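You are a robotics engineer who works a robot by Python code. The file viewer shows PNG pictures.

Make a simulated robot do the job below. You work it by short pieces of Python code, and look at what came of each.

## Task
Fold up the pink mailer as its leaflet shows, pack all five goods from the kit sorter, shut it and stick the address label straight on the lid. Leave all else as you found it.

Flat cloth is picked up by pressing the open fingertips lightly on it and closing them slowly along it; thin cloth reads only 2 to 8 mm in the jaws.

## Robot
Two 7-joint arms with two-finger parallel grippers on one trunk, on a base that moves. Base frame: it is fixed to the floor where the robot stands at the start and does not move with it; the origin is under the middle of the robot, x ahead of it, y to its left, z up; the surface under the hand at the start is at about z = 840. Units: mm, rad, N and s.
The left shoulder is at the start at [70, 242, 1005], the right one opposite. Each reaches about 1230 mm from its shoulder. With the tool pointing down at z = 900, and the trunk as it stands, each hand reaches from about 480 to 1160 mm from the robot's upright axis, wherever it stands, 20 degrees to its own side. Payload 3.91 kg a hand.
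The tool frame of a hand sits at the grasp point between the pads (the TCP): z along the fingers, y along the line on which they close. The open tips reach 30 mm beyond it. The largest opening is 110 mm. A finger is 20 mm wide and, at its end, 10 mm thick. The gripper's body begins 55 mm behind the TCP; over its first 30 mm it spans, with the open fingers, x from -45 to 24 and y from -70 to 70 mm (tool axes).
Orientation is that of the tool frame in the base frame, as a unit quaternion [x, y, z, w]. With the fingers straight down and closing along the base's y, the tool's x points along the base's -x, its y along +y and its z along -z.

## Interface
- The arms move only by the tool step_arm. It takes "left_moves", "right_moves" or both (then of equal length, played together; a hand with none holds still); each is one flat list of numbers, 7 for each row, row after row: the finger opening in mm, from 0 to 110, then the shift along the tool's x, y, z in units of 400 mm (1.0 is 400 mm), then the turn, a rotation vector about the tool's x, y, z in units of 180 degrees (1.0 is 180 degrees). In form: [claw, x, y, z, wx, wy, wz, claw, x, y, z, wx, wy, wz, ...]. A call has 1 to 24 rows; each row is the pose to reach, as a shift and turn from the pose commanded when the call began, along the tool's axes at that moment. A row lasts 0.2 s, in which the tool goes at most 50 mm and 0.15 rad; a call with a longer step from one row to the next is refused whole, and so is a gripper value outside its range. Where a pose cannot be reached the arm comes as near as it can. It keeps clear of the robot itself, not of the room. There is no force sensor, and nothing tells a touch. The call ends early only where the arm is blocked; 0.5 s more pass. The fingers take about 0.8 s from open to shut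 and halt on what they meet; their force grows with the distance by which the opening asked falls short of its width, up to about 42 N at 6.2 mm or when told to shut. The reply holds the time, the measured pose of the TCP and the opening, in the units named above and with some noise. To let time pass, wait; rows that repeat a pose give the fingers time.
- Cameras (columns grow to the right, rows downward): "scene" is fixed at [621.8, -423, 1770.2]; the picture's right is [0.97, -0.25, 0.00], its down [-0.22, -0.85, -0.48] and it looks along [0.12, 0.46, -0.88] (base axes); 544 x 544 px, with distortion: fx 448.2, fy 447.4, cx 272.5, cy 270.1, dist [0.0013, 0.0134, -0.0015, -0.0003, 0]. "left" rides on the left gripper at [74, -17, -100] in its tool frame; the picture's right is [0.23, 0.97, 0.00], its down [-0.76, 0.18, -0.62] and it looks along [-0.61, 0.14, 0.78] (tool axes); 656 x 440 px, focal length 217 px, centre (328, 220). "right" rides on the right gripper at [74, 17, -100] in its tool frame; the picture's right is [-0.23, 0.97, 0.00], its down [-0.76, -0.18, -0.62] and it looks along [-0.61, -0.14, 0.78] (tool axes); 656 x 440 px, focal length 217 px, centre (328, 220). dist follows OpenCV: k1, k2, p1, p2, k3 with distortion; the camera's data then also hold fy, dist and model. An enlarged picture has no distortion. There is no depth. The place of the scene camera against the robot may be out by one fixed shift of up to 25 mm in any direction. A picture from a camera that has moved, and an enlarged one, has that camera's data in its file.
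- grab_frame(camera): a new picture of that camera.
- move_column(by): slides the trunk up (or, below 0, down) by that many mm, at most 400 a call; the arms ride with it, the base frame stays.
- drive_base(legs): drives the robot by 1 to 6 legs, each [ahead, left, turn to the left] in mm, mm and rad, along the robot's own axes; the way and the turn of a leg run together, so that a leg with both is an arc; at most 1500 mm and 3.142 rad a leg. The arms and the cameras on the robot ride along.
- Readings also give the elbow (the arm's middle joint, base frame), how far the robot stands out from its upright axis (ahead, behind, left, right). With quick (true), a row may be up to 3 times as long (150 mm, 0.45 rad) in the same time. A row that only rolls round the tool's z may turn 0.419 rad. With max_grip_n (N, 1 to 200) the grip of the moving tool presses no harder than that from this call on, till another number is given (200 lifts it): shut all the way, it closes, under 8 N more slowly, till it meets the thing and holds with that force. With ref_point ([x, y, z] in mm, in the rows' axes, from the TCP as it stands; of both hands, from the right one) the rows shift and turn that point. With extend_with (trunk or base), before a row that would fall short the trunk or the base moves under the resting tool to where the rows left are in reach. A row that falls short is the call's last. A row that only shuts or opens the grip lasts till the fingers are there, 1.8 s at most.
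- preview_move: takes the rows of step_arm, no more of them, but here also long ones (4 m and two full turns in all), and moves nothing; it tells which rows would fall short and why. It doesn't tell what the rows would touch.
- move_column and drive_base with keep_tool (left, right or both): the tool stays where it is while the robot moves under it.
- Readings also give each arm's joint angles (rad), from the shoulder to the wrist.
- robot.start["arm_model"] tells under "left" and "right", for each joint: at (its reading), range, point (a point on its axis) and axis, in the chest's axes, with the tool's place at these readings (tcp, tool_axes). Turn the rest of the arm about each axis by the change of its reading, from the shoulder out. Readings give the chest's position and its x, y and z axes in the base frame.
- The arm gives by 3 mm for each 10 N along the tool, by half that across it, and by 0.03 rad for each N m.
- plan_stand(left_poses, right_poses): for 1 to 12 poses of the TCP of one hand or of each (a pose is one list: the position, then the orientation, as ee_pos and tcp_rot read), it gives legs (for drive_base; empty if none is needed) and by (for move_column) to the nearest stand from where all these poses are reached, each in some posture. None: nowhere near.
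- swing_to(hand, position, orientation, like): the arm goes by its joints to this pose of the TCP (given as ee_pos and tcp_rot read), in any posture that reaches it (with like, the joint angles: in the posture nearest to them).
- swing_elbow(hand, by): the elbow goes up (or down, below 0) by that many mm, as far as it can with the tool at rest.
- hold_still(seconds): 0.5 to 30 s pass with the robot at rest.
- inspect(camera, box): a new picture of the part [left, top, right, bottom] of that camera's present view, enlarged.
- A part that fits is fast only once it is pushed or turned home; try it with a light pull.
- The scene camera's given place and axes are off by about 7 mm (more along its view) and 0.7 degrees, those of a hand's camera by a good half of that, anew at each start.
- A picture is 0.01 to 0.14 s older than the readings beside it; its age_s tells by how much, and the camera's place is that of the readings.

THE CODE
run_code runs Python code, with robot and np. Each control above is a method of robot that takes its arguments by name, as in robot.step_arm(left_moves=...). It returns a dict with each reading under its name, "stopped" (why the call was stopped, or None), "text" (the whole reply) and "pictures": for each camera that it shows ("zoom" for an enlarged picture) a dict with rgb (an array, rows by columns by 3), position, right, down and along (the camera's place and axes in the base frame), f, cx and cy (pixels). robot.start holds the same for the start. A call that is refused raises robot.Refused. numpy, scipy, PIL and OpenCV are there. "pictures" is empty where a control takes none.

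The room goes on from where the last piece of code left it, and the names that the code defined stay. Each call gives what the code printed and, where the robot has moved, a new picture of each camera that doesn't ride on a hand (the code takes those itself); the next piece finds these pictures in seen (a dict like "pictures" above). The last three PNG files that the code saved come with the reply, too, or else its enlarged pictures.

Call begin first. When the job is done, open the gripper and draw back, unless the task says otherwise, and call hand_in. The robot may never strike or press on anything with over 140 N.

Request:
begin()

```text
The code runs in /workdir/runs/start0.
t: 0.0
left_ee_pos: [568.9, 412.4, 1066.1]
left_tcp_rot: [-0.001, 1.0, -0.001, 0.0]
left_gripper_width: 110.1
left_joint angles: [1.646, 1.262, -1.096, 2.119, 1.89, -2.012, 0.935]
left_elbow: [262.0, 745.7, 1036.2]
right_ee_pos: [728.1, -134.0, 1143.2]
right_tcp_rot: [0.0, 1.0, -0.001, -0.002]
right_gripper_width: 110.2
right_joint angles: [1.789, 0.634, -1.215, 1.719, -1.309, 2.011, -1.965]
right_elbow: [512.3, -532.2, 1117.7]
trunk travel left (down, up): [-450.0, 490.0]
robot x, y, heading: [-1.1, 1.6, 0.004]
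stands out: [788.0, 270.0, 841.0, 626.0]
chest position: [9.9, 2.0, 1003.8]
chest axes: [[1.0, 0.0, -0.0086], [0.0, 1.0, -0.002], [0.0086, 0.002, 1.0]]
at 0 s; pictures: scene
```

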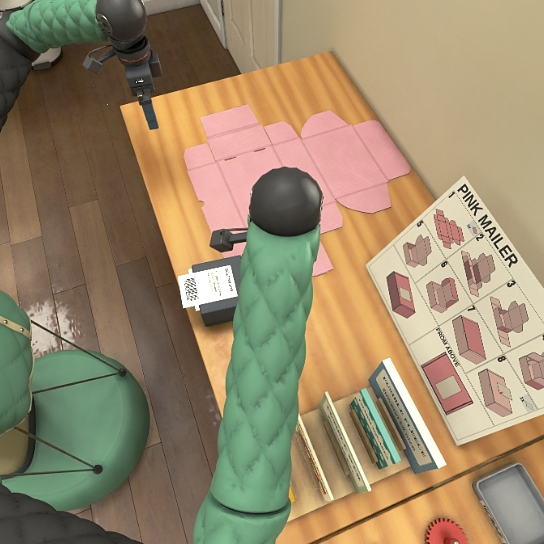

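```python
from PIL import Image
import json
print(robot.start.keys())
print(robot.start['arm_model'])
def save(p,name):
    Image.fromarray(np.asarray(p['rgb']).astype(np.uint8)).save(name)
r=robot.inspect(camera='scene',box=[360,170,544,450]); save(r['pictures']['zoom'],'z1.png')
print({k:v for k,v in r['pictures']['zoom'].items() if k!='rgb'}, r['pictures']['zoom']['rgb'].shape)
r=robot.grab_frame(camera='left'); save(r['pictures']['left'],'l.png')
r=robot.grab_frame(camera='right'); save(r['pictures']['right'],'r.png')
print(r['text'])
print({k:v for k,v in r['pictures']['right'].items() if k!='rgb'})
```

```text
dict_keys(['stopped', 'text', 't', 'left_ee_pos', 'left_tcp_rot', 'left_gripper_width', 'left_joint angles', 'left_elbow', 'right_ee_pos', 'right_tcp_rot', 'right_gripper_width', 'right_joint angles', 'right_elbow', 'trunk travel left (down, up)', 'robot x, y, heading', 'stands out', 'chest position', 'chest axes', 'pictures', 'arm_model'])
{'left': {'at': [1.64602, 1.261, -1.09642, 2.11796, 1.88949, -2.01219, 0.93497], 'range': [[-1.15192, 2.96706], [-0.40143, 2.56563], [-2.56563, 2.56563], [0.03491, 2.51327], [-2.86234, 2.86234], [-2.00713, 2.00713], [-3.00197, 3.00197]], 'point': [[61.4, 153.9, 1.6], [61.4, 240.5, 1.7], [110.6, 395.0, 6.2], [255.5, 745.4, 36.1], [365.5, 654.1, 116.5], [545.5, 407.0, 264.0], [546.4, 407.1, 209.0]], 'axis': [[0.0, -1.0, -0.002], [-0.0837, -0.002, 0.9965], [-0.3037, -0.9524, -0.0274], [0.508, -0.1375, -0.8503], [-0.5303, 0.728, -0.4345], [-0.8037, -0.5948, -0.0155], [-0.0173, -0.0027, 0.9998]], 'slides': [False, False, False, False, False, False, False], 'tcp': [548.8, 407.5, 74.1], 'tool_axes': [[-0.9998, -0.0011, -0.0173], [-0.0012, 1.0, 0.0026], [0.0173, 0.0027, -0.9998]]}, 'right': {'at': [1.78844, 0.63408, -1.21423, 1.71985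, -1.30882, 2.01149, -1.96559], 'range': [[-1.15192, 2.96706], [-0.40143, 2.56563], [-2.56563, 2.56563], [0.03491, 2.51327], [-2.86234, 2.86234], [-2.00713, 2.00713], [-3.00197, 3.00197]], 'point': [[61.4, -157.9, 1.0], [61.4, -244.5, 0.8], [188.8, -340.7, 29.9], [503.2, -537.1, 115.1], [589.0, -421.5, 193.7], [704.7, -138.5, 341.1], [705.6, -138.3, 286.1]], 'axis': [[0.0, -1.0, -0.002], [0.2242, 0.002, -0.9745], [0.7852, -0.5927, 0.1795], [-0.4117, -0.283, 0.8663], [0.3409, 0.8337, 0.4344], [-0.923, 0.3846, -0.0139], [0.0162, 0.0027, -0.9999]], 'slides': [False, False, False, False, False, False, False], 'tcp': [707.8, -138.0, 151.2], 'tool_axes': [[-0.9999, 0.0, -0.0162], [0.0, 1.0, 0.0027], [0.0162, 0.0027, -0.9999]]}}
{'position': array([ 621.8, -423. , 1770.2]), 'right': array([ 0.9676, -0.2527,  0.    ]), 'down': array([-0.222 , -0.8502, -0.4773]), 'along': array([ 0.1206,  0.4618, -0.8788]), 'f': 868.8, 'cx': 10.5, 'cy': 194.1, 'age_s': 0.037} (544, 544, 3)
taken
{'position': array([ 654.1, -116.4, 1242.9]), 'right': array([0.2267, 0.9739, 0.    ]), 'down': array([ 0.7631, -0.1777,  0.6214]), 'along': array([ 0.6052, -0.1409, -0.7835]), 'f': 217.0, 'cx': 328.0, 'cy': 220.0, 'age_s': 0.024}
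at 0 s; pictures: z1.png, l.png, r.png
```

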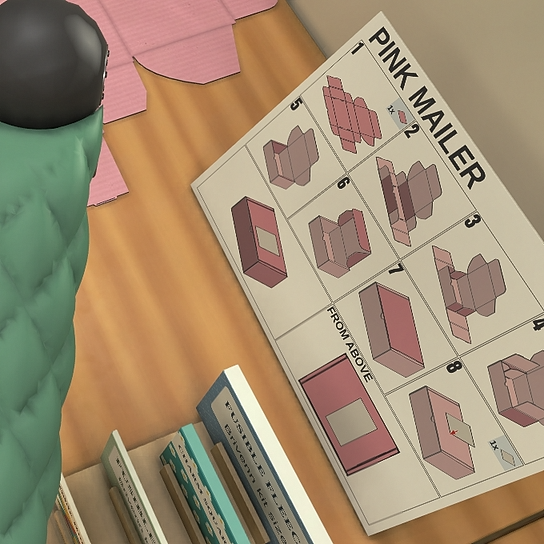

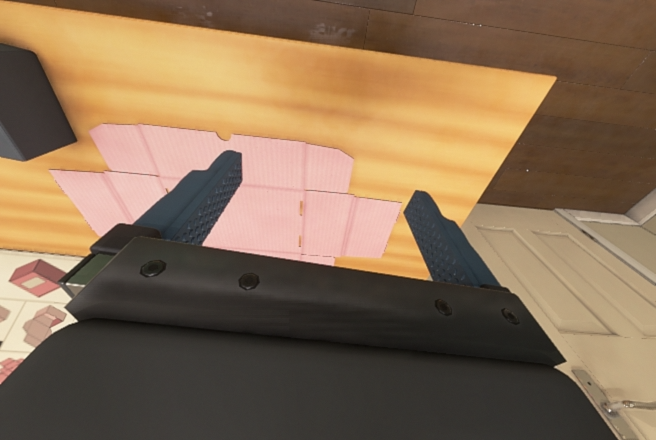

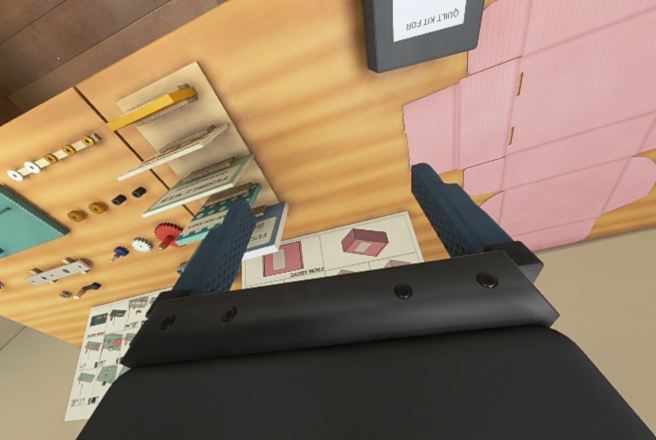

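```python
def zoom(cam,box,name,rot=0):
    r=robot.inspect(camera=cam,box=box); p=r['pictures']['zoom']
    im=Image.fromarray(p['rgb'])
    if rot: im=im.rotate(rot,expand=True,resample=Image.BICUBIC)
    im.save(name); return p
import cv2
p=zoom('scene',[410,195,500,285],'z1.png',60)
p=zoom('scene',[450,260,544,354],'z2.png',60)
p=zoom('scene',[390,225,480,315],'z3.png',60)
```

```text
at 0 s; pictures: z1.png, z2.png, z3.png
```

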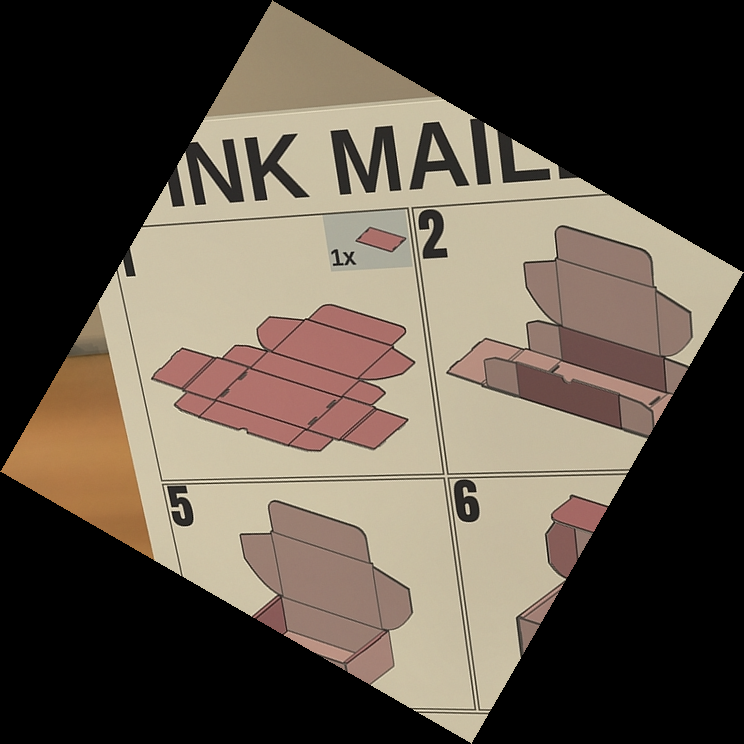

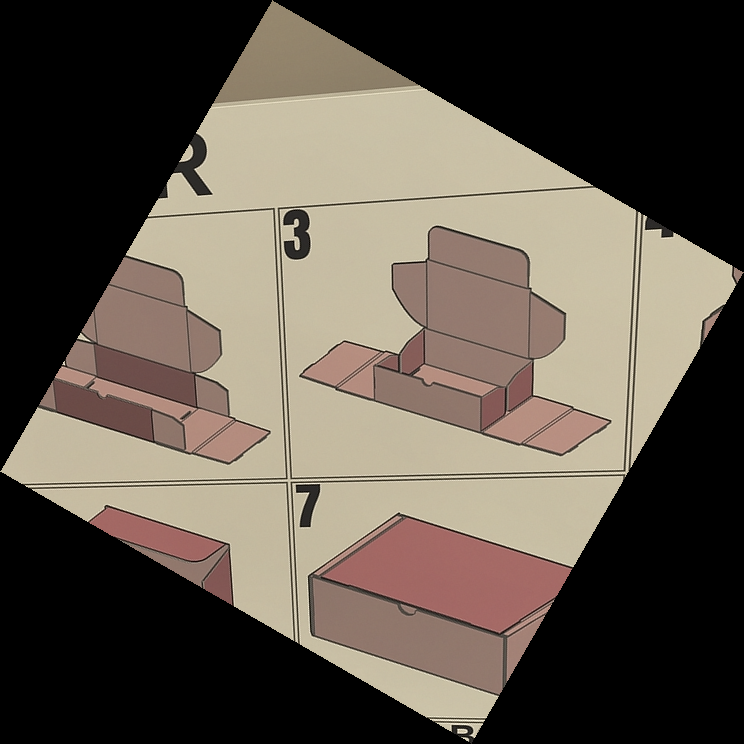

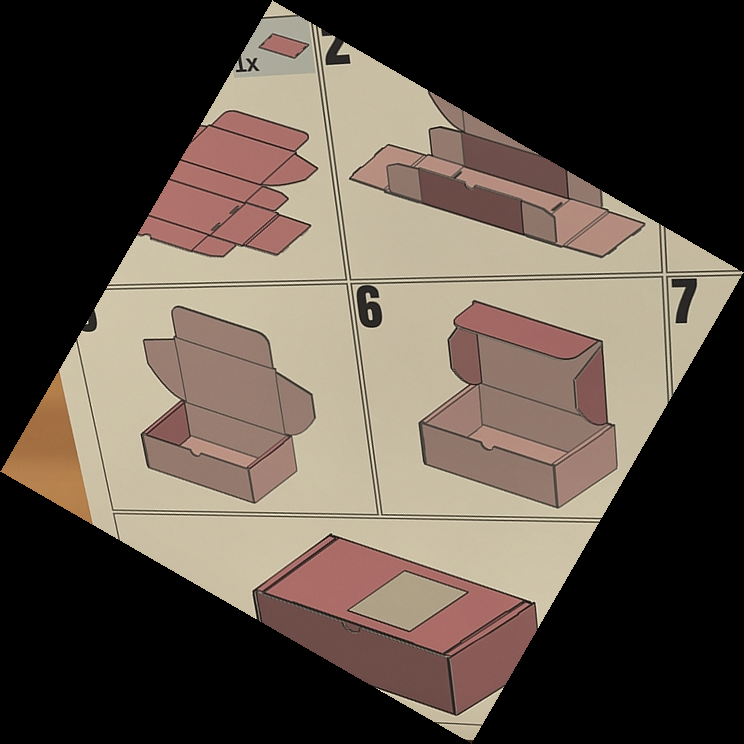

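```python
p=zoom('scene',[454,330,544,420],'z1.png',60)
p=zoom('scene',[410,290,500,380],'z2.png',60)
p=zoom('scene',[405,325,495,425],'z3.png',60)
```

```text
at 0 s; pictures: z1.png, z2.png, z3.png
```

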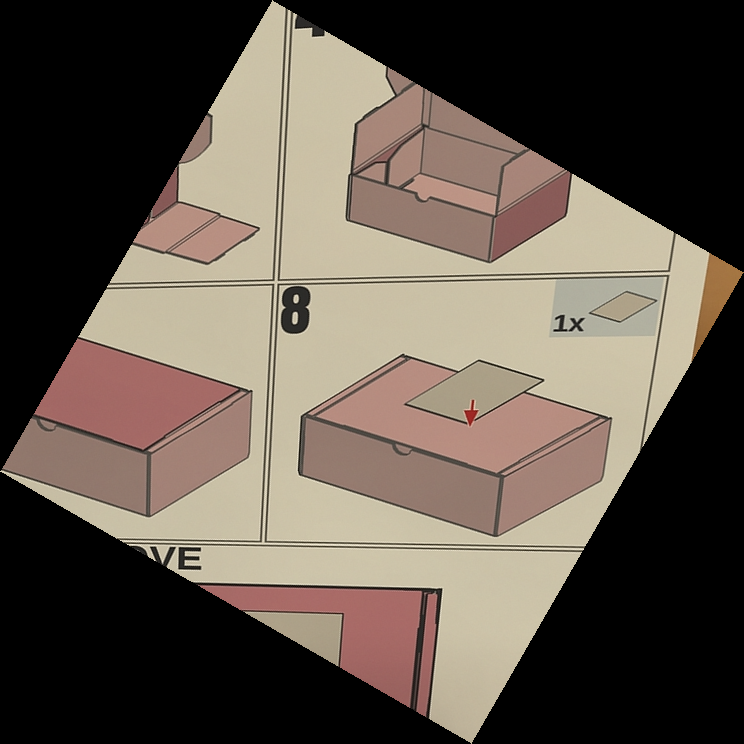

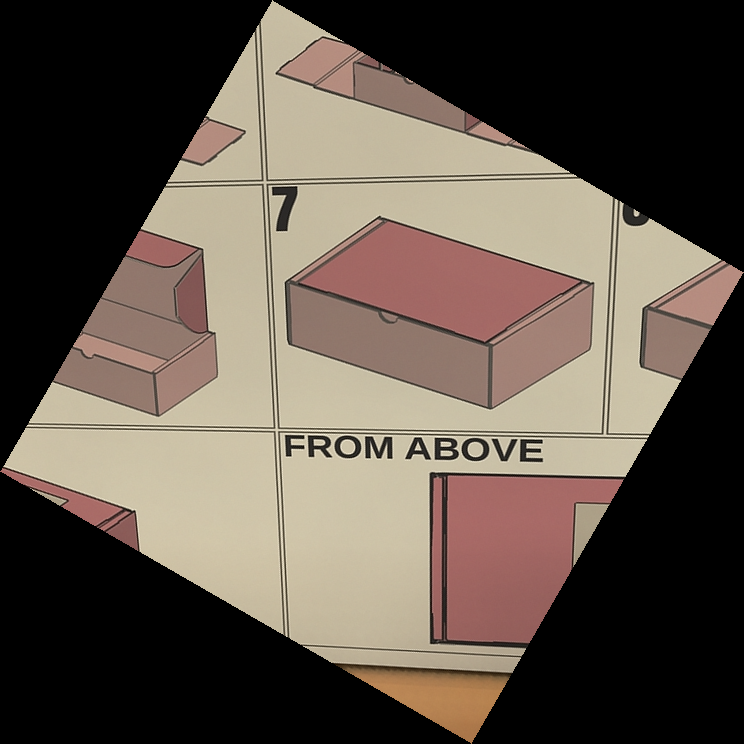

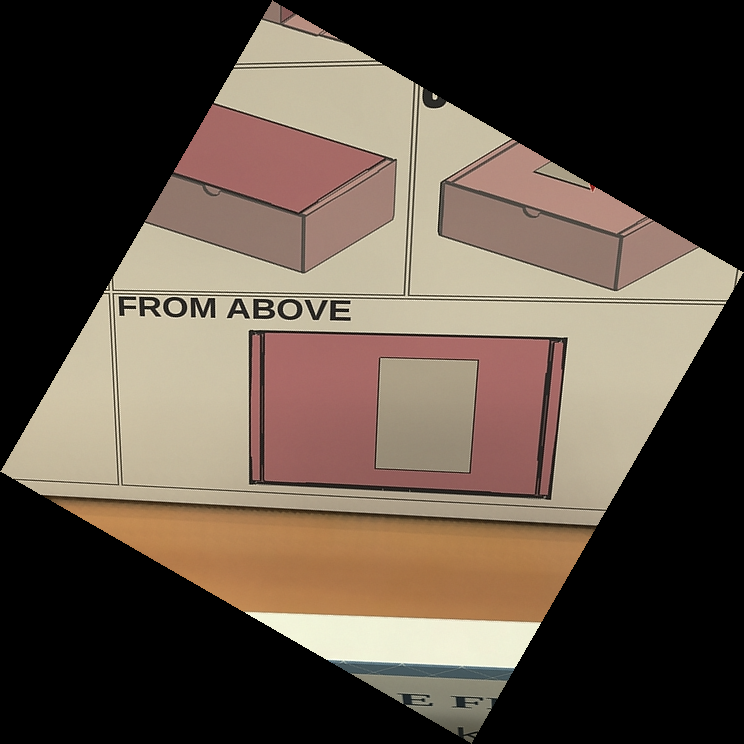

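```python
lib=r'''
import numpy as np, cv2, time
from PIL import Image, ImageDraw
from scipy.spatial.transform import Rotation as Rot, Slerp
A=lambda *a: np.array(a[0] if len(a)==1 else a,float)
def unit(v): v=np.array(v,float); return v/np.linalg.norm(v)
S={'last':None,'cmd':{}, 'claw':{}}
def upd(r):
    if r.get('left_ee_pos') is not None: S['last']=r
    return r
def meas(h):
    r=S['last']; return A(r[h+'_ee_pos']), Rot.from_quat(r[h+'_tcp_rot']).as_matrix()
def sync(h=None):
    for k in ([h] if h else ['left','right']):
        S['cmd'][k]=meas(k)
def frame(z,y):
    z=unit(z); y=np.array(y,float); y=unit(y-z*(y@z)); x=np.cross(y,z); return np.c_[x,y,z]
def framex(z,x):
    z=unit(z); x=np.array(x,float); x=unit(x-z*(x@z)); y=np.cross(z,x); return np.c_[x,y,z]
def Rz(d): return Rot.from_euler('z',d,degrees=True).as_matrix()
def Ry(d): return Rot.from_euler('y',d,degrees=True).as_matrix()
def Rx(d): return Rot.from_euler('x',d,degrees=True).as_matrix()
def Rax(ax,d): return Rot.from_rotvec(unit(ax)*np.radians(d)).as_matrix()
DOWN=frame([0,0,-1],[0,1,0])
def ang(R1,R2): return np.linalg.norm(Rot.from_matrix(R1.T@R2).as_rotvec())
def _nrm(h,wps):
    p,R=S['cmd'][h]; c=S['claw'][h]; out=[]
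    for w in wps:
        w=list(w)+[None]*(3-len(w))
        if w[0] is not None: p=A(w[0])
        if w[1] is not None: R=w[1]
        if w[2] is not None: c=w[2]
        out.append((p,R,c))
    return out
def plan(L=None,Rr=None,v=40,w=0.13):
    hs={k:_nrm(k,x) for k,x in (('left',L),('right',Rr)) if x}
    n=max(len(x) for x in hs.values())
    for k in hs: hs[k]+= [hs[k][-1]]*(n-len(hs[k]))
    prev={k:(*S['cmd'][k],S['claw'][k]) for k in hs}; rows={k:[] for k in hs}
    for i in range(n):
        m=1
        for k in hs:
            p,R,c=hs[k][i]; p0,R0,c0=prev[k]
            m=max(m,int(np.ceil(np.linalg.norm(p-p0)/v-1e-6)),int(np.ceil(ang(R0,R)/w-1e-6)))
        for k in hs:
            p,R,c=hs[k][i]; p0,R0,c0=prev[k]
            rv=Rot.from_matrix(R0.T@R).as_rotvec()
            for j in range(1,m+1):
                t=j/m
                rows[k].append((p0+(p-p0)*t,R0@Rot.from_rotvec(rv*t).as_matrix(),c0+(c-c0)*t))
            prev[k]=(p,R,c)
    return rows
def enc(h,rows):
    p0,R0=S['cmd'][h]; out=[]
    for p,R,c in rows:
        out+=[float(np.clip(c,0,110))]+list(R0.T@(p-p0)/400)+list(Rot.from_matrix(R0.T@R).as_rotvec()/np.pi)
    return [float(x) for x in out]
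def st(h=None):
    r=S['last']
    for k in ([h] if h else ['left','right']):
        p,R=meas(k); pc,Rc=S['cmd'][k]
        print(k,'p',p.round(1),'err',(p-pc).round(1),'aerr%.1f'%np.degrees(ang(R,Rc)),'z',R[:,2].round(2),'y',R[:,1].round(2),'w',r[k+'_gripper_width'],'q',np.round(r[k+'_joint angles'],2).tolist(),'elb',np.round(r[k+'_elbow']).tolist())
def move(L=None,R=None,v=40,w=0.13,quiet=False,**kw):
    rows=plan(L,R,v,w); n=len(next(iter(rows.values())))
    i=0; ok=True
    while i<n:
        j=min(n,i+24)
        while j>i+1 and any(ang(S['cmd'][k][1],rows[k][t][1])>2.9 for k in rows for t in range(i,j)): j-=1
        args={k+'_moves':enc(k,rows[k][i:j]) for k in rows}
        r=upd(robot.step_arm(**args,**kw))
        for k in rows:
            S['cmd'][k]=rows[k][j-1][:2]; S['claw'][k]=rows[k][j-1][2]
        if r['stopped']:
            print('STOPPED',r['stopped']); print(r['text'][:600]); ok=False
            for k in rows: sync(k)
            break
        i=j
    if not quiet:
        for k in rows: st(k)
    return ok
def mv(h,wps,**kw):
    return move(L=wps,**kw) if h=='left' else move(R=wps,**kw)
def go(h,p=None,R=None,c=None,**kw): return mv(h,[(p,R,c)],**kw)
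def rel(h,d,**kw): return go(h,S['cmd'][h][0]+A(d),**kw)
def grip(h,c,**kw): return mv(h,[(None,None,c),(None,None,c)],**kw)
def prev(h,wps):
    rows=_nrm(h,wps)
    r=robot.preview_move(**{h+'_moves':enc(h,rows)}); print(r['text']); return r
def swing(h,p,R,like=None):
    kw={} if like is None else {'like':[float(x) for x in like]}
    r=upd(robot.swing_to(hand=h,position=[float(x) for x in p],orientation=[float(x) for x in Rot.from_matrix(R).as_quat()],**kw))
    if r['stopped']: print('STOPPED',r['stopped'],r['text'][:400]); sync(h)
    else: S['cmd'][h]=(A(p),R)
    st(h); return r
def wait(s=0.5): return upd(robot.hold_still(seconds=s))
def save(p,name): Image.fromarray(np.asarray(p['rgb']).astype(np.uint8)).save(name)
PICS={}
def snap(cam,name=None,key=None):
    p=robot.grab_frame(camera=cam)['pictures'][cam]
    if name: save(p,name)
    if key: PICS[key]=p
    return p
def zoom(cam,box,name=None,rot=0,key=None):
    p=robot.inspect(camera=cam,box=[int(b) for b in box])['pictures']['zoom']
    if name:
        im=Image.fromarray(p['rgb'])
        if rot: im=im.rotate(rot,expand=True,resample=Image.BICUBIC)
        im.save(name)
    if key: PICS[key]=p
    return p
def ray(p,u,v):
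    d=A(p['along'])+A(p['right'])*(u-p['cx'])/p['f']+A(p['down'])*(v-p['cy'])/p.get('fy',p['f'])
    return A(p['position']),unit(d)
def onz(p,u,v,z):
    o,d=ray(p,u,v); return o+d*(z-o[2])/d[2]
def onplane(p,u,v,p0,n):
    o,d=ray(p,u,v); n=A(n); return o+d*((A(p0)-o)@n)/(d@n)
def proj(p,X):
    d=np.asarray(X,float)-A(p['position']); z=d@A(p['along'])
    return np.stack([p['cx']+p['f']*(d@A(p['right']))/z,p['cy']+p.get('fy',p['f'])*(d@A(p['down']))/z],-1)
def tri(obs):
    M=np.zeros((3,3)); b=np.zeros(3); rs=[ray(*o) for o in obs]
    for o,d in rs:
        P=np.eye(3)-np.outer(d,d); M+=P; b+=P@o
    X=np.linalg.solve(M,b)
    return X,[round(float(np.linalg.norm(np.cross(X-o,d))),1) for o,d in rs]
def ortho(p,xr,yr,z,s=2,name=None,grid=50):
    # picture: up = +x, left = +y
    H=int((xr[1]-xr[0])*s); W=int((yr[1]-yr[0])*s)
    xs=xr[1]-(np.arange(H)+.5)/s; ys=yr[1]-(np.arange(W)+.5)/s
    X=np.stack([*np.meshgrid(xs,ys,indexing='ij'),np.full((H,W),float(z))],-1)
    uv=proj(p,X).astype(np.float32)
    uv[((X-A(p['position']))@A(p['along']))<=0]=-1e4
    im=Image.fromarray(cv2.remap(np.ascontiguousarray(p['rgb']),uv[...,0],uv[...,1],cv2.INTER_CUBIC))
    if grid:
        d=ImageDraw.Draw(im)
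        for x in np.arange(np.ceil(xr[0]/grid)*grid,xr[1],grid):
            d.text((2,(xr[1]-x)*s-5),'%d'%x,fill=(0,0,255))
            for y in np.arange(np.ceil(yr[0]/grid)*grid,yr[1],grid):
                u,v=(yr[1]-y)*s,(xr[1]-x)*s; d.line([u-3,v,u+3,v],fill=(0,0,255)); d.line([u,v-3,u,v+3],fill=(0,0,255))
        for y in np.arange(np.ceil(yr[0]/grid)*grid,yr[1],grid): d.text(((yr[1]-y)*s-8,2),'%d'%y,fill=(0,0,255))
    if name: im.save(name)
    return im
'''
open('lib.py','w').write(lib); exec(lib)
np.set_printoptions(suppress=True,linewidth=200)
upd(robot.start); sync(); S['claw']={'left':110,'right':110}
PICS['r0']=snap('right'); PICS['l0']=snap('left'); PICS['s0']=snap('scene')
print({k:v for k,v in PICS['s0'].items() if k!='rgb'})
prev('right',[([560,-420,1180],DOWN)])
```

```text
{'position': array([ 621.8, -423. , 1770.2]), 'right': array([ 0.9676, -0.2527,  0.    ]), 'down': array([-0.222 , -0.8502, -0.4773]), 'along': array([ 0.1206,  0.4618, -0.8788]), 'f': 448.2, 'cx': 272.5, 'cy': 270.1, 'fy': 447.4, 'dist': array([ 0.0013,  0.0134, -0.0015, -0.0003,  0.    ]), 'model': 'radial', 'age_s': 0.037}
every row is in reach
at 0 s; pictures: scene
```

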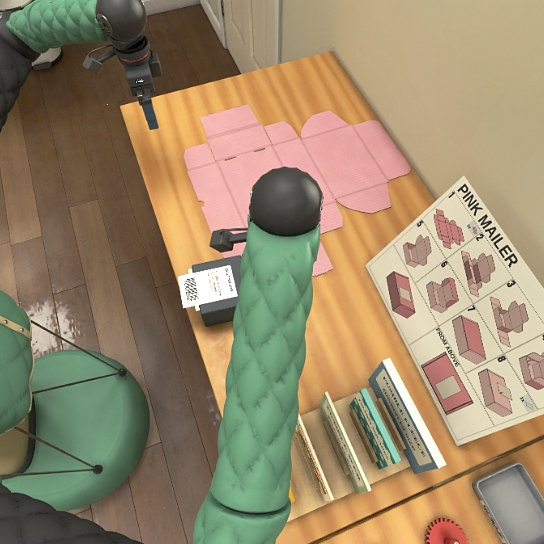

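```python
go('right',[520,-430,1160],DOWN)
PICS['r1']=snap('right','r.png')
p=zoom('scene',[160,80,430,350],'z1.png',key='s1')
ortho(p,[500,1200],[-100,600],840,1.5,'o.png')
```

```text
right p [ 516.7 -430.8 1160.7] err [-3.3 -0.8  0.7] aerr0.3 z [ 0.  0. -1.] y [-0.  1.  0.] w 110.2 q [2.28, 1.31, -1.61, 2.08, -1.07, 2.01, -2.25] elb [205.0, -754.0, 1120.0]
at 3 s; pictures: scene, r.png, z1.png, o.png
```

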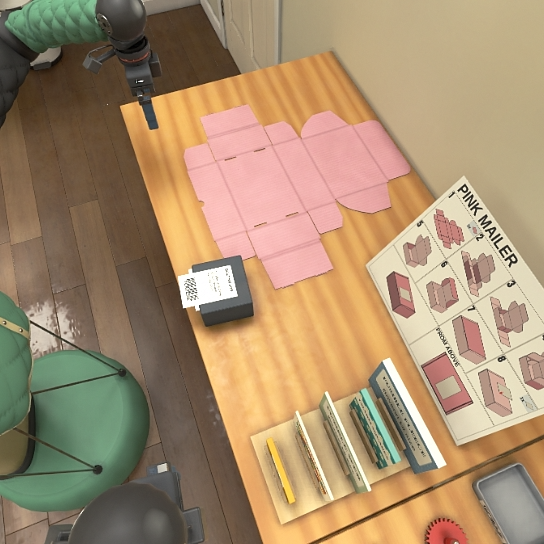

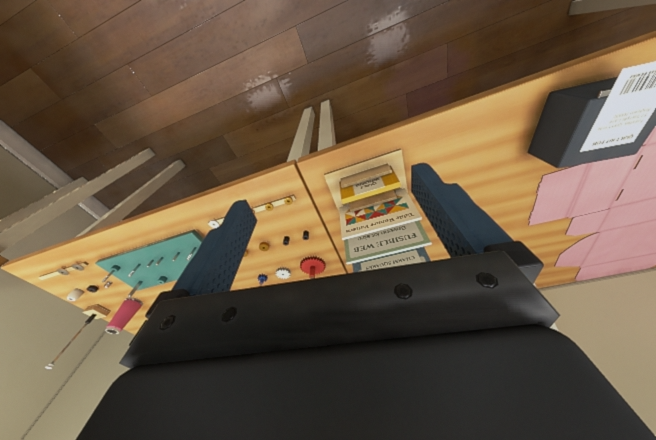

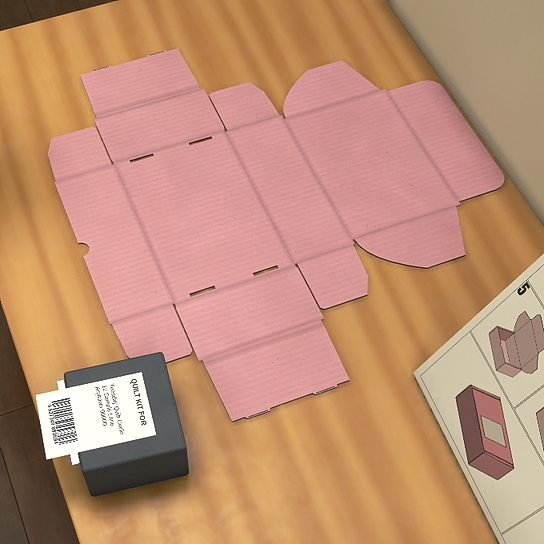

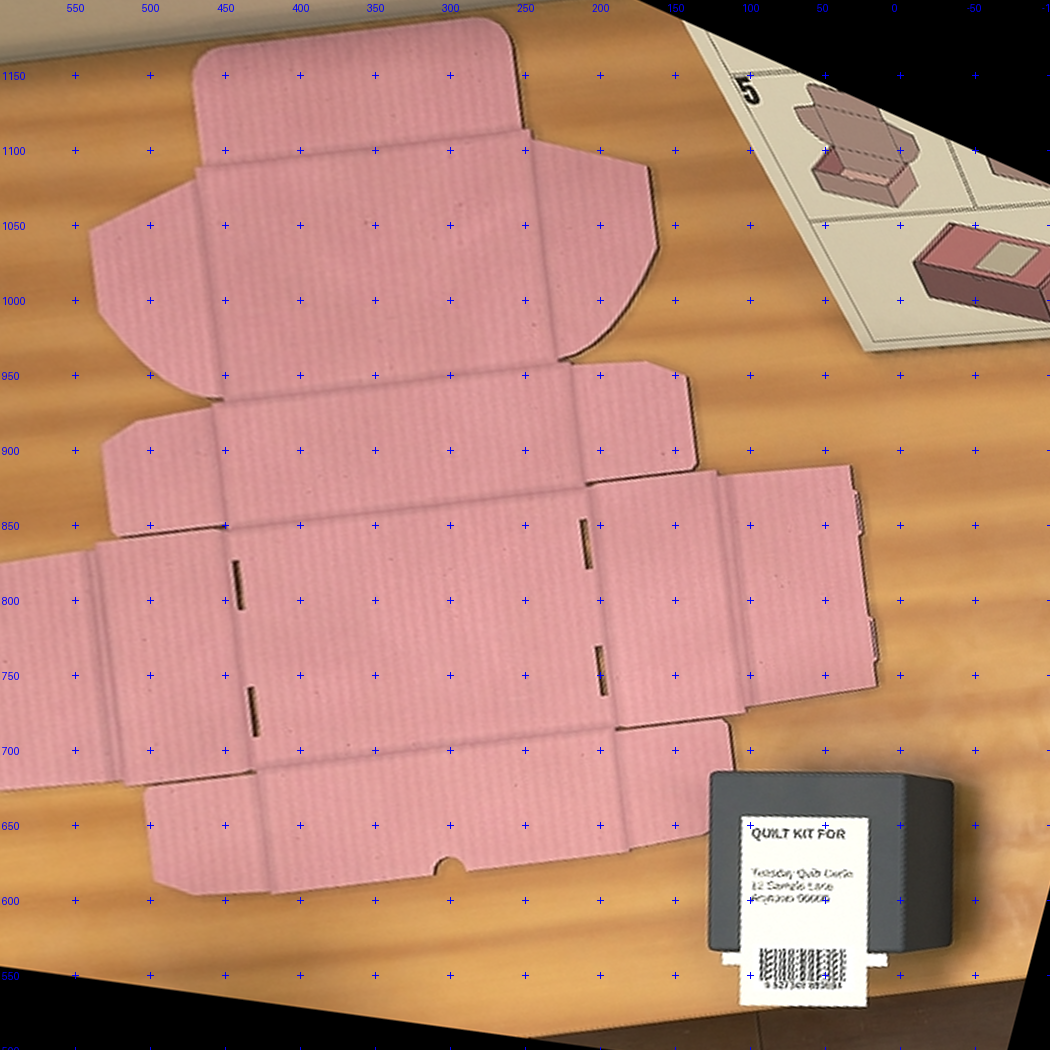

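```python
p=zoom('scene',[240,340,460,544],'z1.png',key='s_sort')
p=zoom('scene',[170,240,270,340],'z2.png',key='s_lab')
p=zoom('scene',[240,200,340,300],'z3.png',key='s_rs')
```

```text
at 3 s; pictures: z1.png, z2.png, z3.png
```

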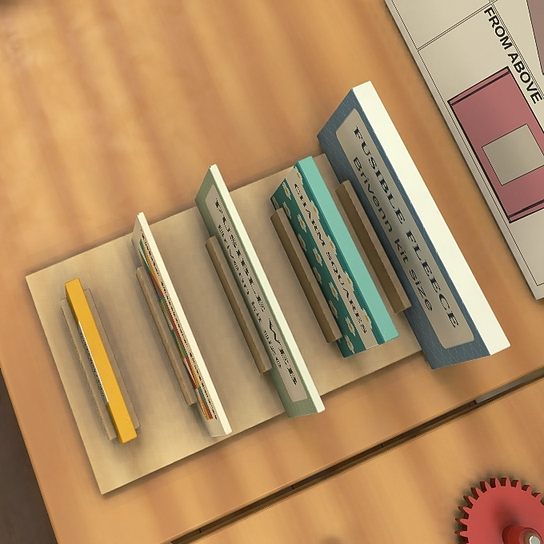

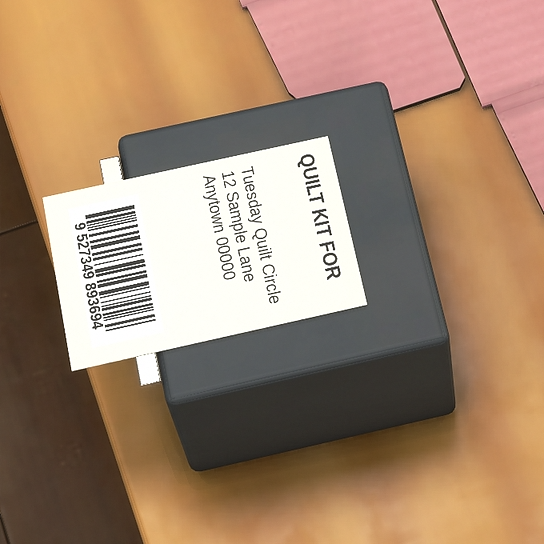

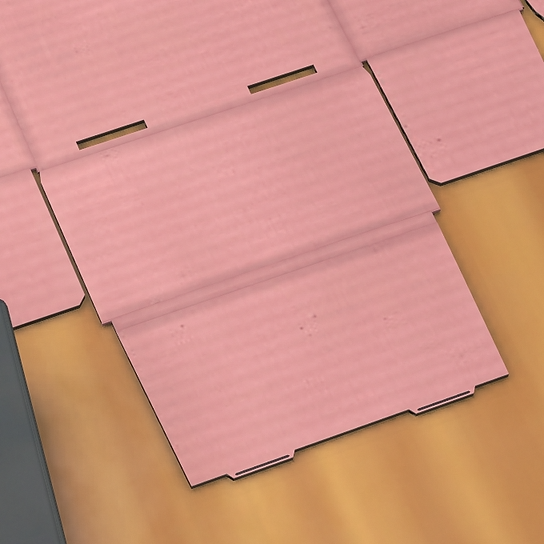

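```python
r=upd(robot.move_column(by=200)); print(r['text']); sync()
r=upd(robot.drive_base(legs=[[20,234,0],[0,0,0.11]])); print(r['text']); sync(); st()
snap('left','l.png'); snap('right','r.png')
```

```text
t: 6.3
left_ee_pos: [566.8, 409.7, 1266.3]
left_tcp_rot: [-0.001, 1.0, -0.001, -0.001]
left_gripper_width: 110.1
left_joint angles: [1.649, 1.26, -1.103, 2.112, 1.89, -2.011, 0.93]
left_elbow: [264.9, 749.9, 1238.8]
right_ee_pos: [516.9, -430.8, 1359.2]
right_tcp_rot: [0.0, 1.0, 0.001, 0.002]
right_gripper_width: 110.2
right_joint angles: [2.293, 1.306, -1.625, 2.084, -1.063, 2.012, -2.251]
right_elbow: [204.1, -757.5, 1319.9]
trunk travel left (down, up): [-650.0, 290.0]
robot x, y, heading: [-1.1, 1.6, 0.004]
stands out: [634.0, 270.0, 838.0, 840.0]
chest position: [8.6, 0.3, 1203.9]
chest axes: [[1.0, 0.0, -0.0064], [0.0, 1.0, 0.0001], [0.0064, -0.0001, 1.0]]
t: 9.0
left_ee_pos: [540.7, 700.4, 1268.2]
left_tcp_rot: [-0.056, 0.998, 0.0, 0.001]
left_gripper_width: 110.1
left_joint angles: [1.649, 1.26, -1.103, 2.114, 1.89, -2.011, 0.932]
left_elbow: [201.7, 1004.5, 1236.8]
right_ee_pos: [581.1, -140.6, 1358.9]
right_tcp_rot: [-0.053, 0.999, 0.001, 0.001]
right_gripper_width: 110.2
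right_joint angles: [2.293, 1.306, -1.623, 2.082, -1.061, 2.014, -2.251]
right_elbow: [306.9, -495.0, 1318.1]
trunk travel left (down, up): [-649.0, 291.0]
robot x, y, heading: [19.0, 233.6, 0.11]
stands out: [633.0, 270.0, 836.0, 841.0]
chest position: [27.4, 231.2, 1203.1]
chest axes: [[0.9941, 0.1082, -0.0062], [-0.1082, 0.9941, 0.0014], [0.0063, -0.0008, 1.0]]
left p [ 540.7  700.4 1268.2] err [0. 0. 0.] aerr0.0 z [ 0.  0. -1.] y [-0.11  0.99 -0.  ] w 110.1 q [1.65, 1.26, -1.1, 2.11, 1.89, -2.01, 0.93] elb [202.0, 1004.0, 1237.0]
right p [ 581.1 -140.6 1358.9] err [0. 0. 0.] aerr0.0 z [ 0.  0. -1.] y [-0.11  0.99  0.  ] w 110.2 q [2.29, 1.31, -1.62, 2.08, -1.06, 2.01, -2.25] elb [307.0, -495.0, 1318.0]
at 9 s; pictures: scene, l.png, r.png
```

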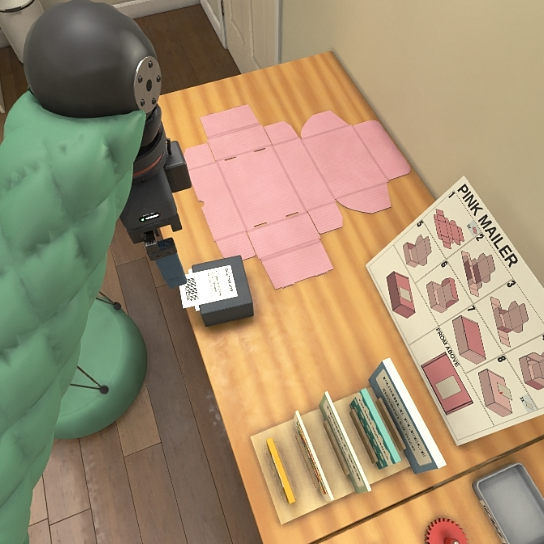

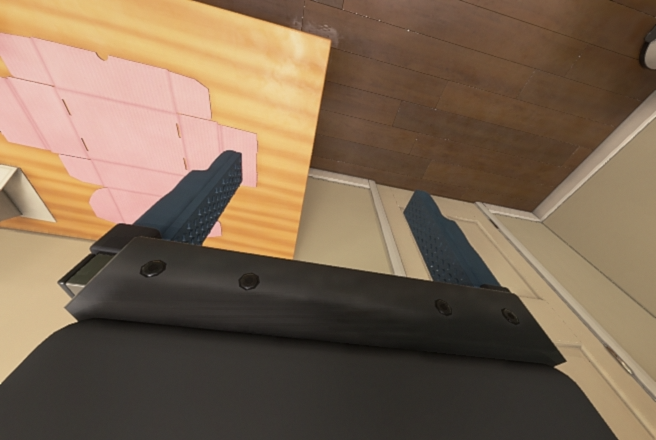

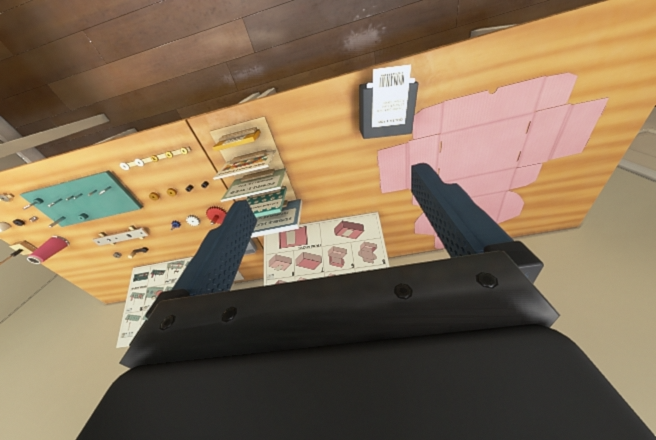

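```python
lib2=r'''
from scipy.optimize import least_squares
AM=robot.start['arm_model']
def chest():
    r=S['last']; return A(r['chest position']), A(r['chest axes']).T
def fk(h,q,pts=False,ch=None):
    m=AM[h]; R=np.eye(3); t=np.zeros(3); P=[]; AX=[]
    for i in range(7):
        ax=unit(m['axis'][i]); pt=A(m['point'][i])
        P.append(R@pt+t); AX.append(R@ax)
        Ri=Rot.from_rotvec(ax*(q[i]-m['at'][i])).as_matrix()
        t=R@(pt-Ri@pt)+t; R=R@Ri
    p=R@A(m['tcp'])+t; Rt=R@A(m['tool_axes']).T
    c,C=ch if ch is not None else chest()
    if pts: return C@p+c,C@Rt,[C@x+c for x in P],[C@x for x in AX]
    return C@p+c,C@Rt
def ik(h,p,R,q0,ch=None,margin=0.03,it=80):
    lo,hi=A(AM[h]['range']).T; lo=lo+margin; hi=hi-margin; q=np.clip(A(q0),lo,hi)
    for _ in range(it):
        pp,RR,P,AX=fk(h,q,True,ch)
        e=np.r_[(A(p)-pp)/300,Rot.from_matrix(R@RR.T).as_rotvec()]
        if np.linalg.norm(e)<1e-3: break
        J=np.array([np.r_[np.cross(a,pp-x)/300,a] for x,a in zip(P,AX)]).T
        free=np.ones(7,bool)
        for _2 in range(3):
            Jf=J*free; dq=Jf.T@np.linalg.solve(Jf@Jf.T+1e-3*np.eye(6),e)
            bad=((q<=lo+1e-6)&(dq<0))|((q>=hi-1e-6)&(dq>0))
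            if not bad.any(): break
            free&=~bad
        m=np.abs(dq).max()
        if m>0.4: dq*=0.4/m
        q=np.clip(q+dq,lo,hi)
    return q,np.linalg.norm(e)
def iks(h,p,R,n=30,ch=None,seed=0):
    rg=np.random.default_rng(seed); lo,hi=A(AM[h]['range']).T; out=[]
    for i in range(n):
        q,e=ik(h,p,R,rg.uniform(lo,hi)*0.8+0.1*(lo+hi),ch)
        if e<2e-3: out.append((round(float(np.min(np.minimum(q-lo,hi-q))),2),q.round(2),fk(h,q,True,ch)[2][3].round()))
    out.sort(key=lambda x:-x[0]); return out
def qnow(h): return A(S['last'][h+'_joint angles'])
'''
open('lib2.py','w').write(lib2); exec(lib2)
for h in ['left','right']: print(fk(h,qnow(h))[0],meas(h)[0])
TH=6.5
D0=Rz(TH)@DOWN
CAL=[]
go('right',[560,-200,1200],D0)
for pos,R in [([600,480,1150],D0),([680,400,1050],D0),([700,250,1060],Rz(-20)@D0)]:
    go('left',pos,R); wait(0.5); CAL.append(('left',meas('left'),snap('left')))
    save(CAL[-1][2],'c%d.png'%len(CAL))
```

```text
[ 530.88928727  696.07011066 1273.62032447] [ 540.7  700.4 1268.2]
[ 570.59671803 -145.80950919 1363.88268374] [ 581.1 -140.6 1358.9]
right p [ 560.3 -197.2 1200.5] err [0.3 2.8 0.5] aerr0.3 z [ 0.  0. -1.] y [-0.12  0.99  0.  ] w 110.2 q [2.09, 1.54, -1.66, 2.25, -1.28, 1.88, -2.4] elb [217.0, -530.0, 1229.0]
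left p [ 597.4  480.8 1149.3] err [-2.6  0.8 -0.7] aerr0.2 z [ 0.  0. -1.] y [-0.11  0.99 -0.  ] w 110.1 q [1.6, 0.9, -1.29, 2.19, 1.76, -1.8, 1.31] elb [379.0, 919.0, 1224.0]
left p [ 675.7  401.  1050.7] err [-4.3  1.   0.7] aerr0.2 z [ 0.  0. -1.] y [-0.11  0.99  0.  ] w 110.1 q [1.49, 0.71, -1.4, 2.04, 1.57, -1.7, 1.32] elb [458.0, 854.0, 1176.0]
left p [ 698.2  250.9 1059.3] err [-1.8  0.9 -0.7] aerr0.4 z [-0. -0. -1.] y [ 0.23  0.97 -0.  ] w 110.1 q [1.52, 0.44, -1.41, 1.9, 1.56, -1.71, 1.12] elb [542.0, 732.0, 1187.0]
at 18 s; pictures: scene, c1.png, c2.png, c3.png
```

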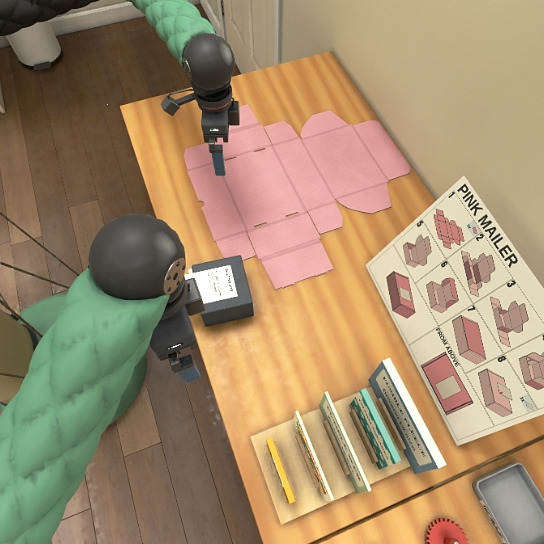

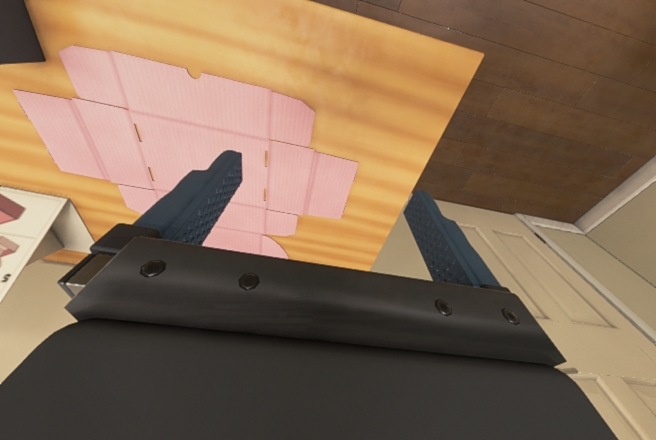

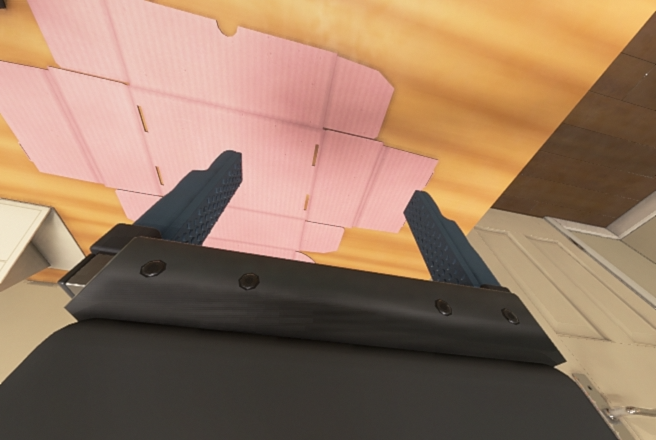

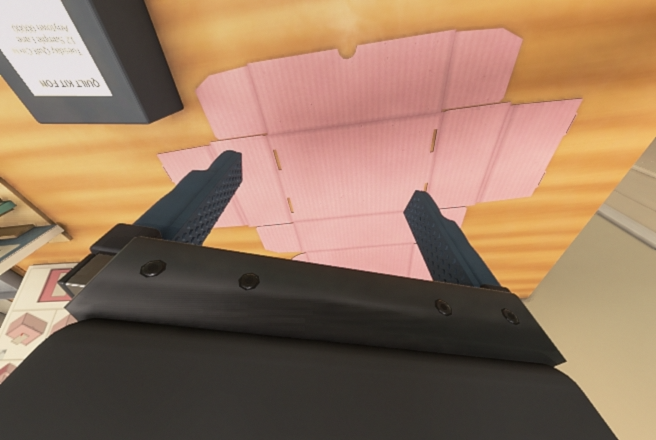

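```python
X=[];Y=[]
for i in range(6):
    wait(0.5); X.append(np.r_[meas('left')[0],S['last']['left_tcp_rot']]); p=snap('left'); Y.append(np.r_[p['position'],p['along']])
print(np.array(X)); print(np.array(Y))
def fine(h,p=None,R=None,c=None,**kw):
    p=S['cmd'][h][0] if p is None else A(p); R=S['cmd'][h][1] if R is None else R
    ok=go(h,p,R,c,quiet=True,**kw)
    if ok: sync(h); ok=go(h,p,R,quiet=True)
    st(h); return ok
for pos,R in [([800,420,1080],Rz(-60)@D0),([650,330,1100],Rz(TH)@Ry(-25)@DOWN),([720,470,1000],Rz(-35)@Ry(-15)@DOWN),([720,330,1100],Rz(35)@Ry(-10)@DOWN)]:
    go('left',pos,R); sync('left'); wait(0.5); CAL.append(('left',meas('left'),snap('left')))
    save(CAL[-1][2],'c%d.png'%len(CAL))
go('left',[600,700,1150],D0); sync('left')
```

```text
[[ 697.7    250.5   1059.9      0.116    0.993   -0.002   -0.002]
 [ 697.6    250.6   1059.9      0.116    0.993   -0.002   -0.002]
 [ 697.7    250.6   1059.9      0.116    0.993   -0.002   -0.002]
 [ 697.7    250.6   1059.9      0.116    0.993   -0.002   -0.002]
 [ 697.7    250.6   1059.9      0.116    0.993   -0.002   -0.002]
 [ 697.7    250.5   1059.9      0.116    0.993   -0.002   -0.002]]
[[ 623.4     251.9    1159.9       0.6203   -0.0056   -0.7843]
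 [ 623.4     252.     1159.9       0.6203   -0.0056   -0.7843]
 [ 623.4     252.     1159.9       0.6203   -0.0056   -0.7843]
 [ 623.4     252.     1159.9       0.6203   -0.0056   -0.7843]
 [ 623.4     252.     1159.9       0.6203   -0.0056   -0.7843]
 [ 623.4     252.     1159.9       0.6203   -0.0056   -0.7843]]
left p [ 797.1  422.3 1081.3] err [-2.9  2.3  1.3] aerr0.3 z [-0. -0. -1.] y [ 0.81  0.59 -0.  ] w 110.1 q [1.54, 0.63, -1.4, 1.74, 1.57, -1.72, 0.06] elb [488.0, 820.0, 1199.0]
left p [ 650.   328.8 1098.9] err [ 0.  -1.2 -1.1] aerr0.1 z [ 0.42  0.05 -0.91] y [-0.11  0.99 -0.  ] w 110.1 q [1.54, 0.61, -1.38, 2.23, 1.21, -1.72, 1.56] elb [493.0, 811.0, 1202.0]
left p [ 719.7  468.5 1000.4] err [-0.3 -1.5  0.4] aerr0.3 z [ 0.21 -0.15 -0.97] y [ 0.58  0.82 -0.  ] w 110.1 q [1.42, 0.87, -1.42, 2.04, 1.38, -1.41, 0.44] elb [393.0, 913.0, 1155.0]
left p [ 721.6  330.7 1099.9] err [ 1.6  0.7 -0.1] aerr0.3 z [ 0.14  0.1  -0.98] y [-0.58  0.82  0.  ] w 110.1 q [1.6, 0.55, -1.44, 1.95, 1.47, -1.75, 1.89] elb [516.0, 780.0, 1223.0]
left p [ 599.   701.6 1150.4] err [-1.   1.6  0.4] aerr0.2 z [-0.  0. -1.] y [-0.12  0.99  0.  ] w 110.1 q [1.58, 1.25, -1.3, 2.09, 1.71, -1.81, 0.87] elb [212.0, 1002.0, 1220.0]
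at 36 s; pictures: scene, c5.png, c6.png, c7.png
```

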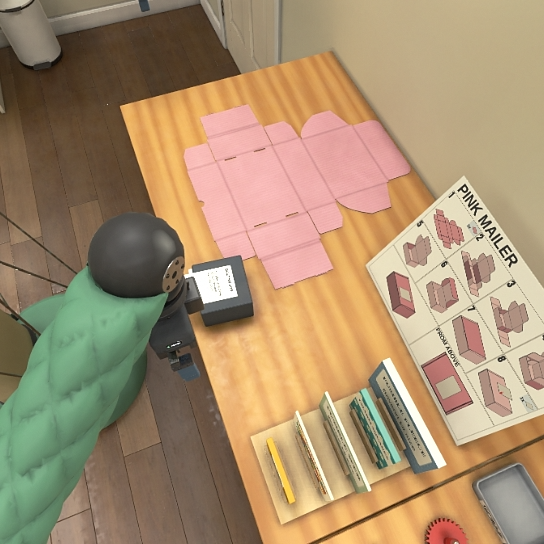

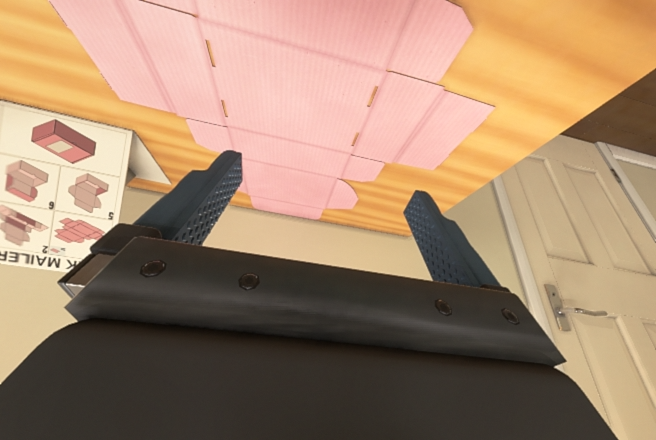

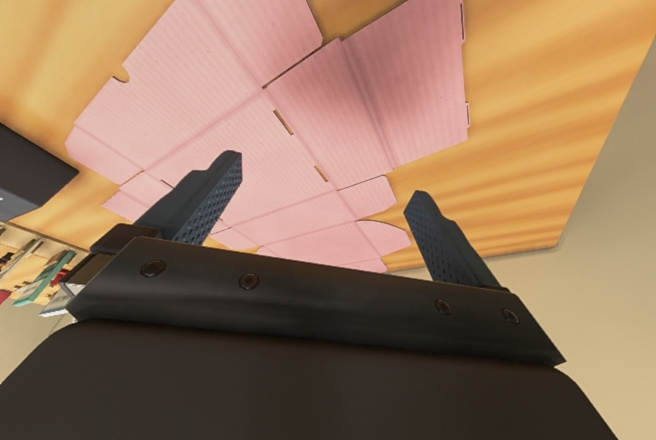

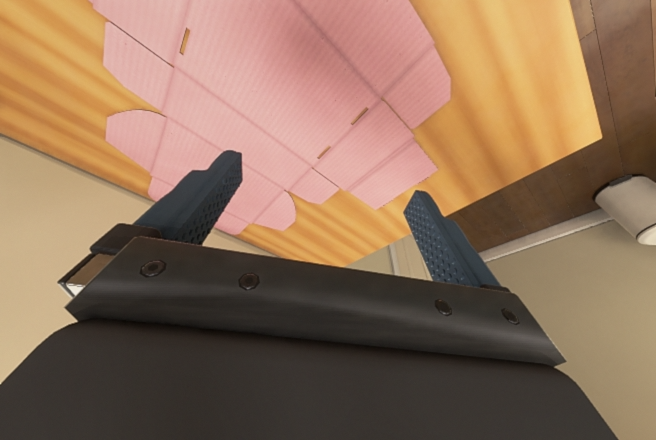

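```python
for pos,R in [([620,150,1170],D0),([720,230,1060],D0),([720,370,1070],Rz(20)@D0),([820,220,1090],Rz(60)@D0),([650,300,1100],Rz(TH)@Ry(-25)@DOWN),([730,200,1030],Rz(45)@Ry(-15)@DOWN),([720,300,1100],Rz(-25)@Ry(-10)@DOWN)]:
    go('right',pos,R); sync('right'); wait(0.5); CAL.append(('right',meas('right'),snap('right')))
    save(CAL[-1][2],'c%d.png'%len(CAL))
go('right',[520,-330,1200],D0); sync('right')
```

```text
right p [ 619.9  153.5 1167.9] err [-0.1  3.5 -2.1] aerr0.2 z [ 0.  0. -1.] y [-0.12  0.99  0.  ] w 110.2 q [1.96, 0.85, -1.67, 2.2, -1.26, 1.57, -1.81] elb [514.0, -339.0, 1350.0]
right p [ 720.1  228.4 1062.2] err [ 0.1 -1.6  2.2] aerr0.2 z [ 0.  0. -1.] y [-0.12  0.99  0.  ] w 110.2 q [1.81, 0.67, -1.76, 1.97, -1.42, 1.46, -1.87] elb [580.0, -258.0, 1308.0]
right p [ 720.3  372.  1068.9] err [ 0.3  2.  -1.1] aerr0.7 z [-0.01 -0.01 -1.  ] y [-0.45  0.89 -0.01] w 110.2 q [1.78, 0.4, -1.72, 1.81, -1.4, 1.47, -2.12] elb [632.0, -124.0, 1311.0]
right p [ 811.   230.  1088.5] err [-9.  10.  -1.5] aerr3.7 z [ 0.  0. -1.] y [-0.89  0.46 -0.  ] w 110.2 q [1.57, 0.61, -1.42, 1.75, -1.56, 1.71, -3.0] elb [606.0, -230.0, 1208.0]
right p [ 649.6  297.2 1099.8] err [-0.4 -2.8 -0.2] aerr0.4 z [ 0.42  0.05 -0.9 ] y [-0.12  0.99  0.  ] w 110.2 q [1.56, 0.57, -1.41, 2.22, -1.93, 1.72, -1.56] elb [617.0, -210.0, 1208.0]
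right p [ 729.7  200.5 1030.1] err [-0.3  0.5  0.1] aerr0.3 z [ 0.18  0.18 -0.97] y [-0.7   0.71 -0.  ] w 110.2 q [1.46, 0.8, -1.42, 2.08, -1.76, 1.45, -2.54] elb [555.0, -317.0, 1170.0]
right p [ 719.3  301.  1099.4] err [-0.7  1.  -0.6] aerr0.2 z [ 0.16 -0.07 -0.98] y [ 0.42  0.91 -0.  ] w 110.2 q [1.63, 0.52, -1.46, 1.94, -1.65, 1.74, -1.2] elb [625.0, -186.0, 1238.0]
right p [ 521.4 -330.  1197.2] err [ 1.4  0.  -2.8] aerr0.3 z [-0.  0. -1.] y [-0.11  0.99  0.  ] w 110.2 q [1.62, 1.78, -1.2, 2.18, -1.33, 1.92, -2.7] elb [95.0, -542.0, 1214.0]
at 60 s; pictures: scene, c12.png, c13.png, c14.png
```

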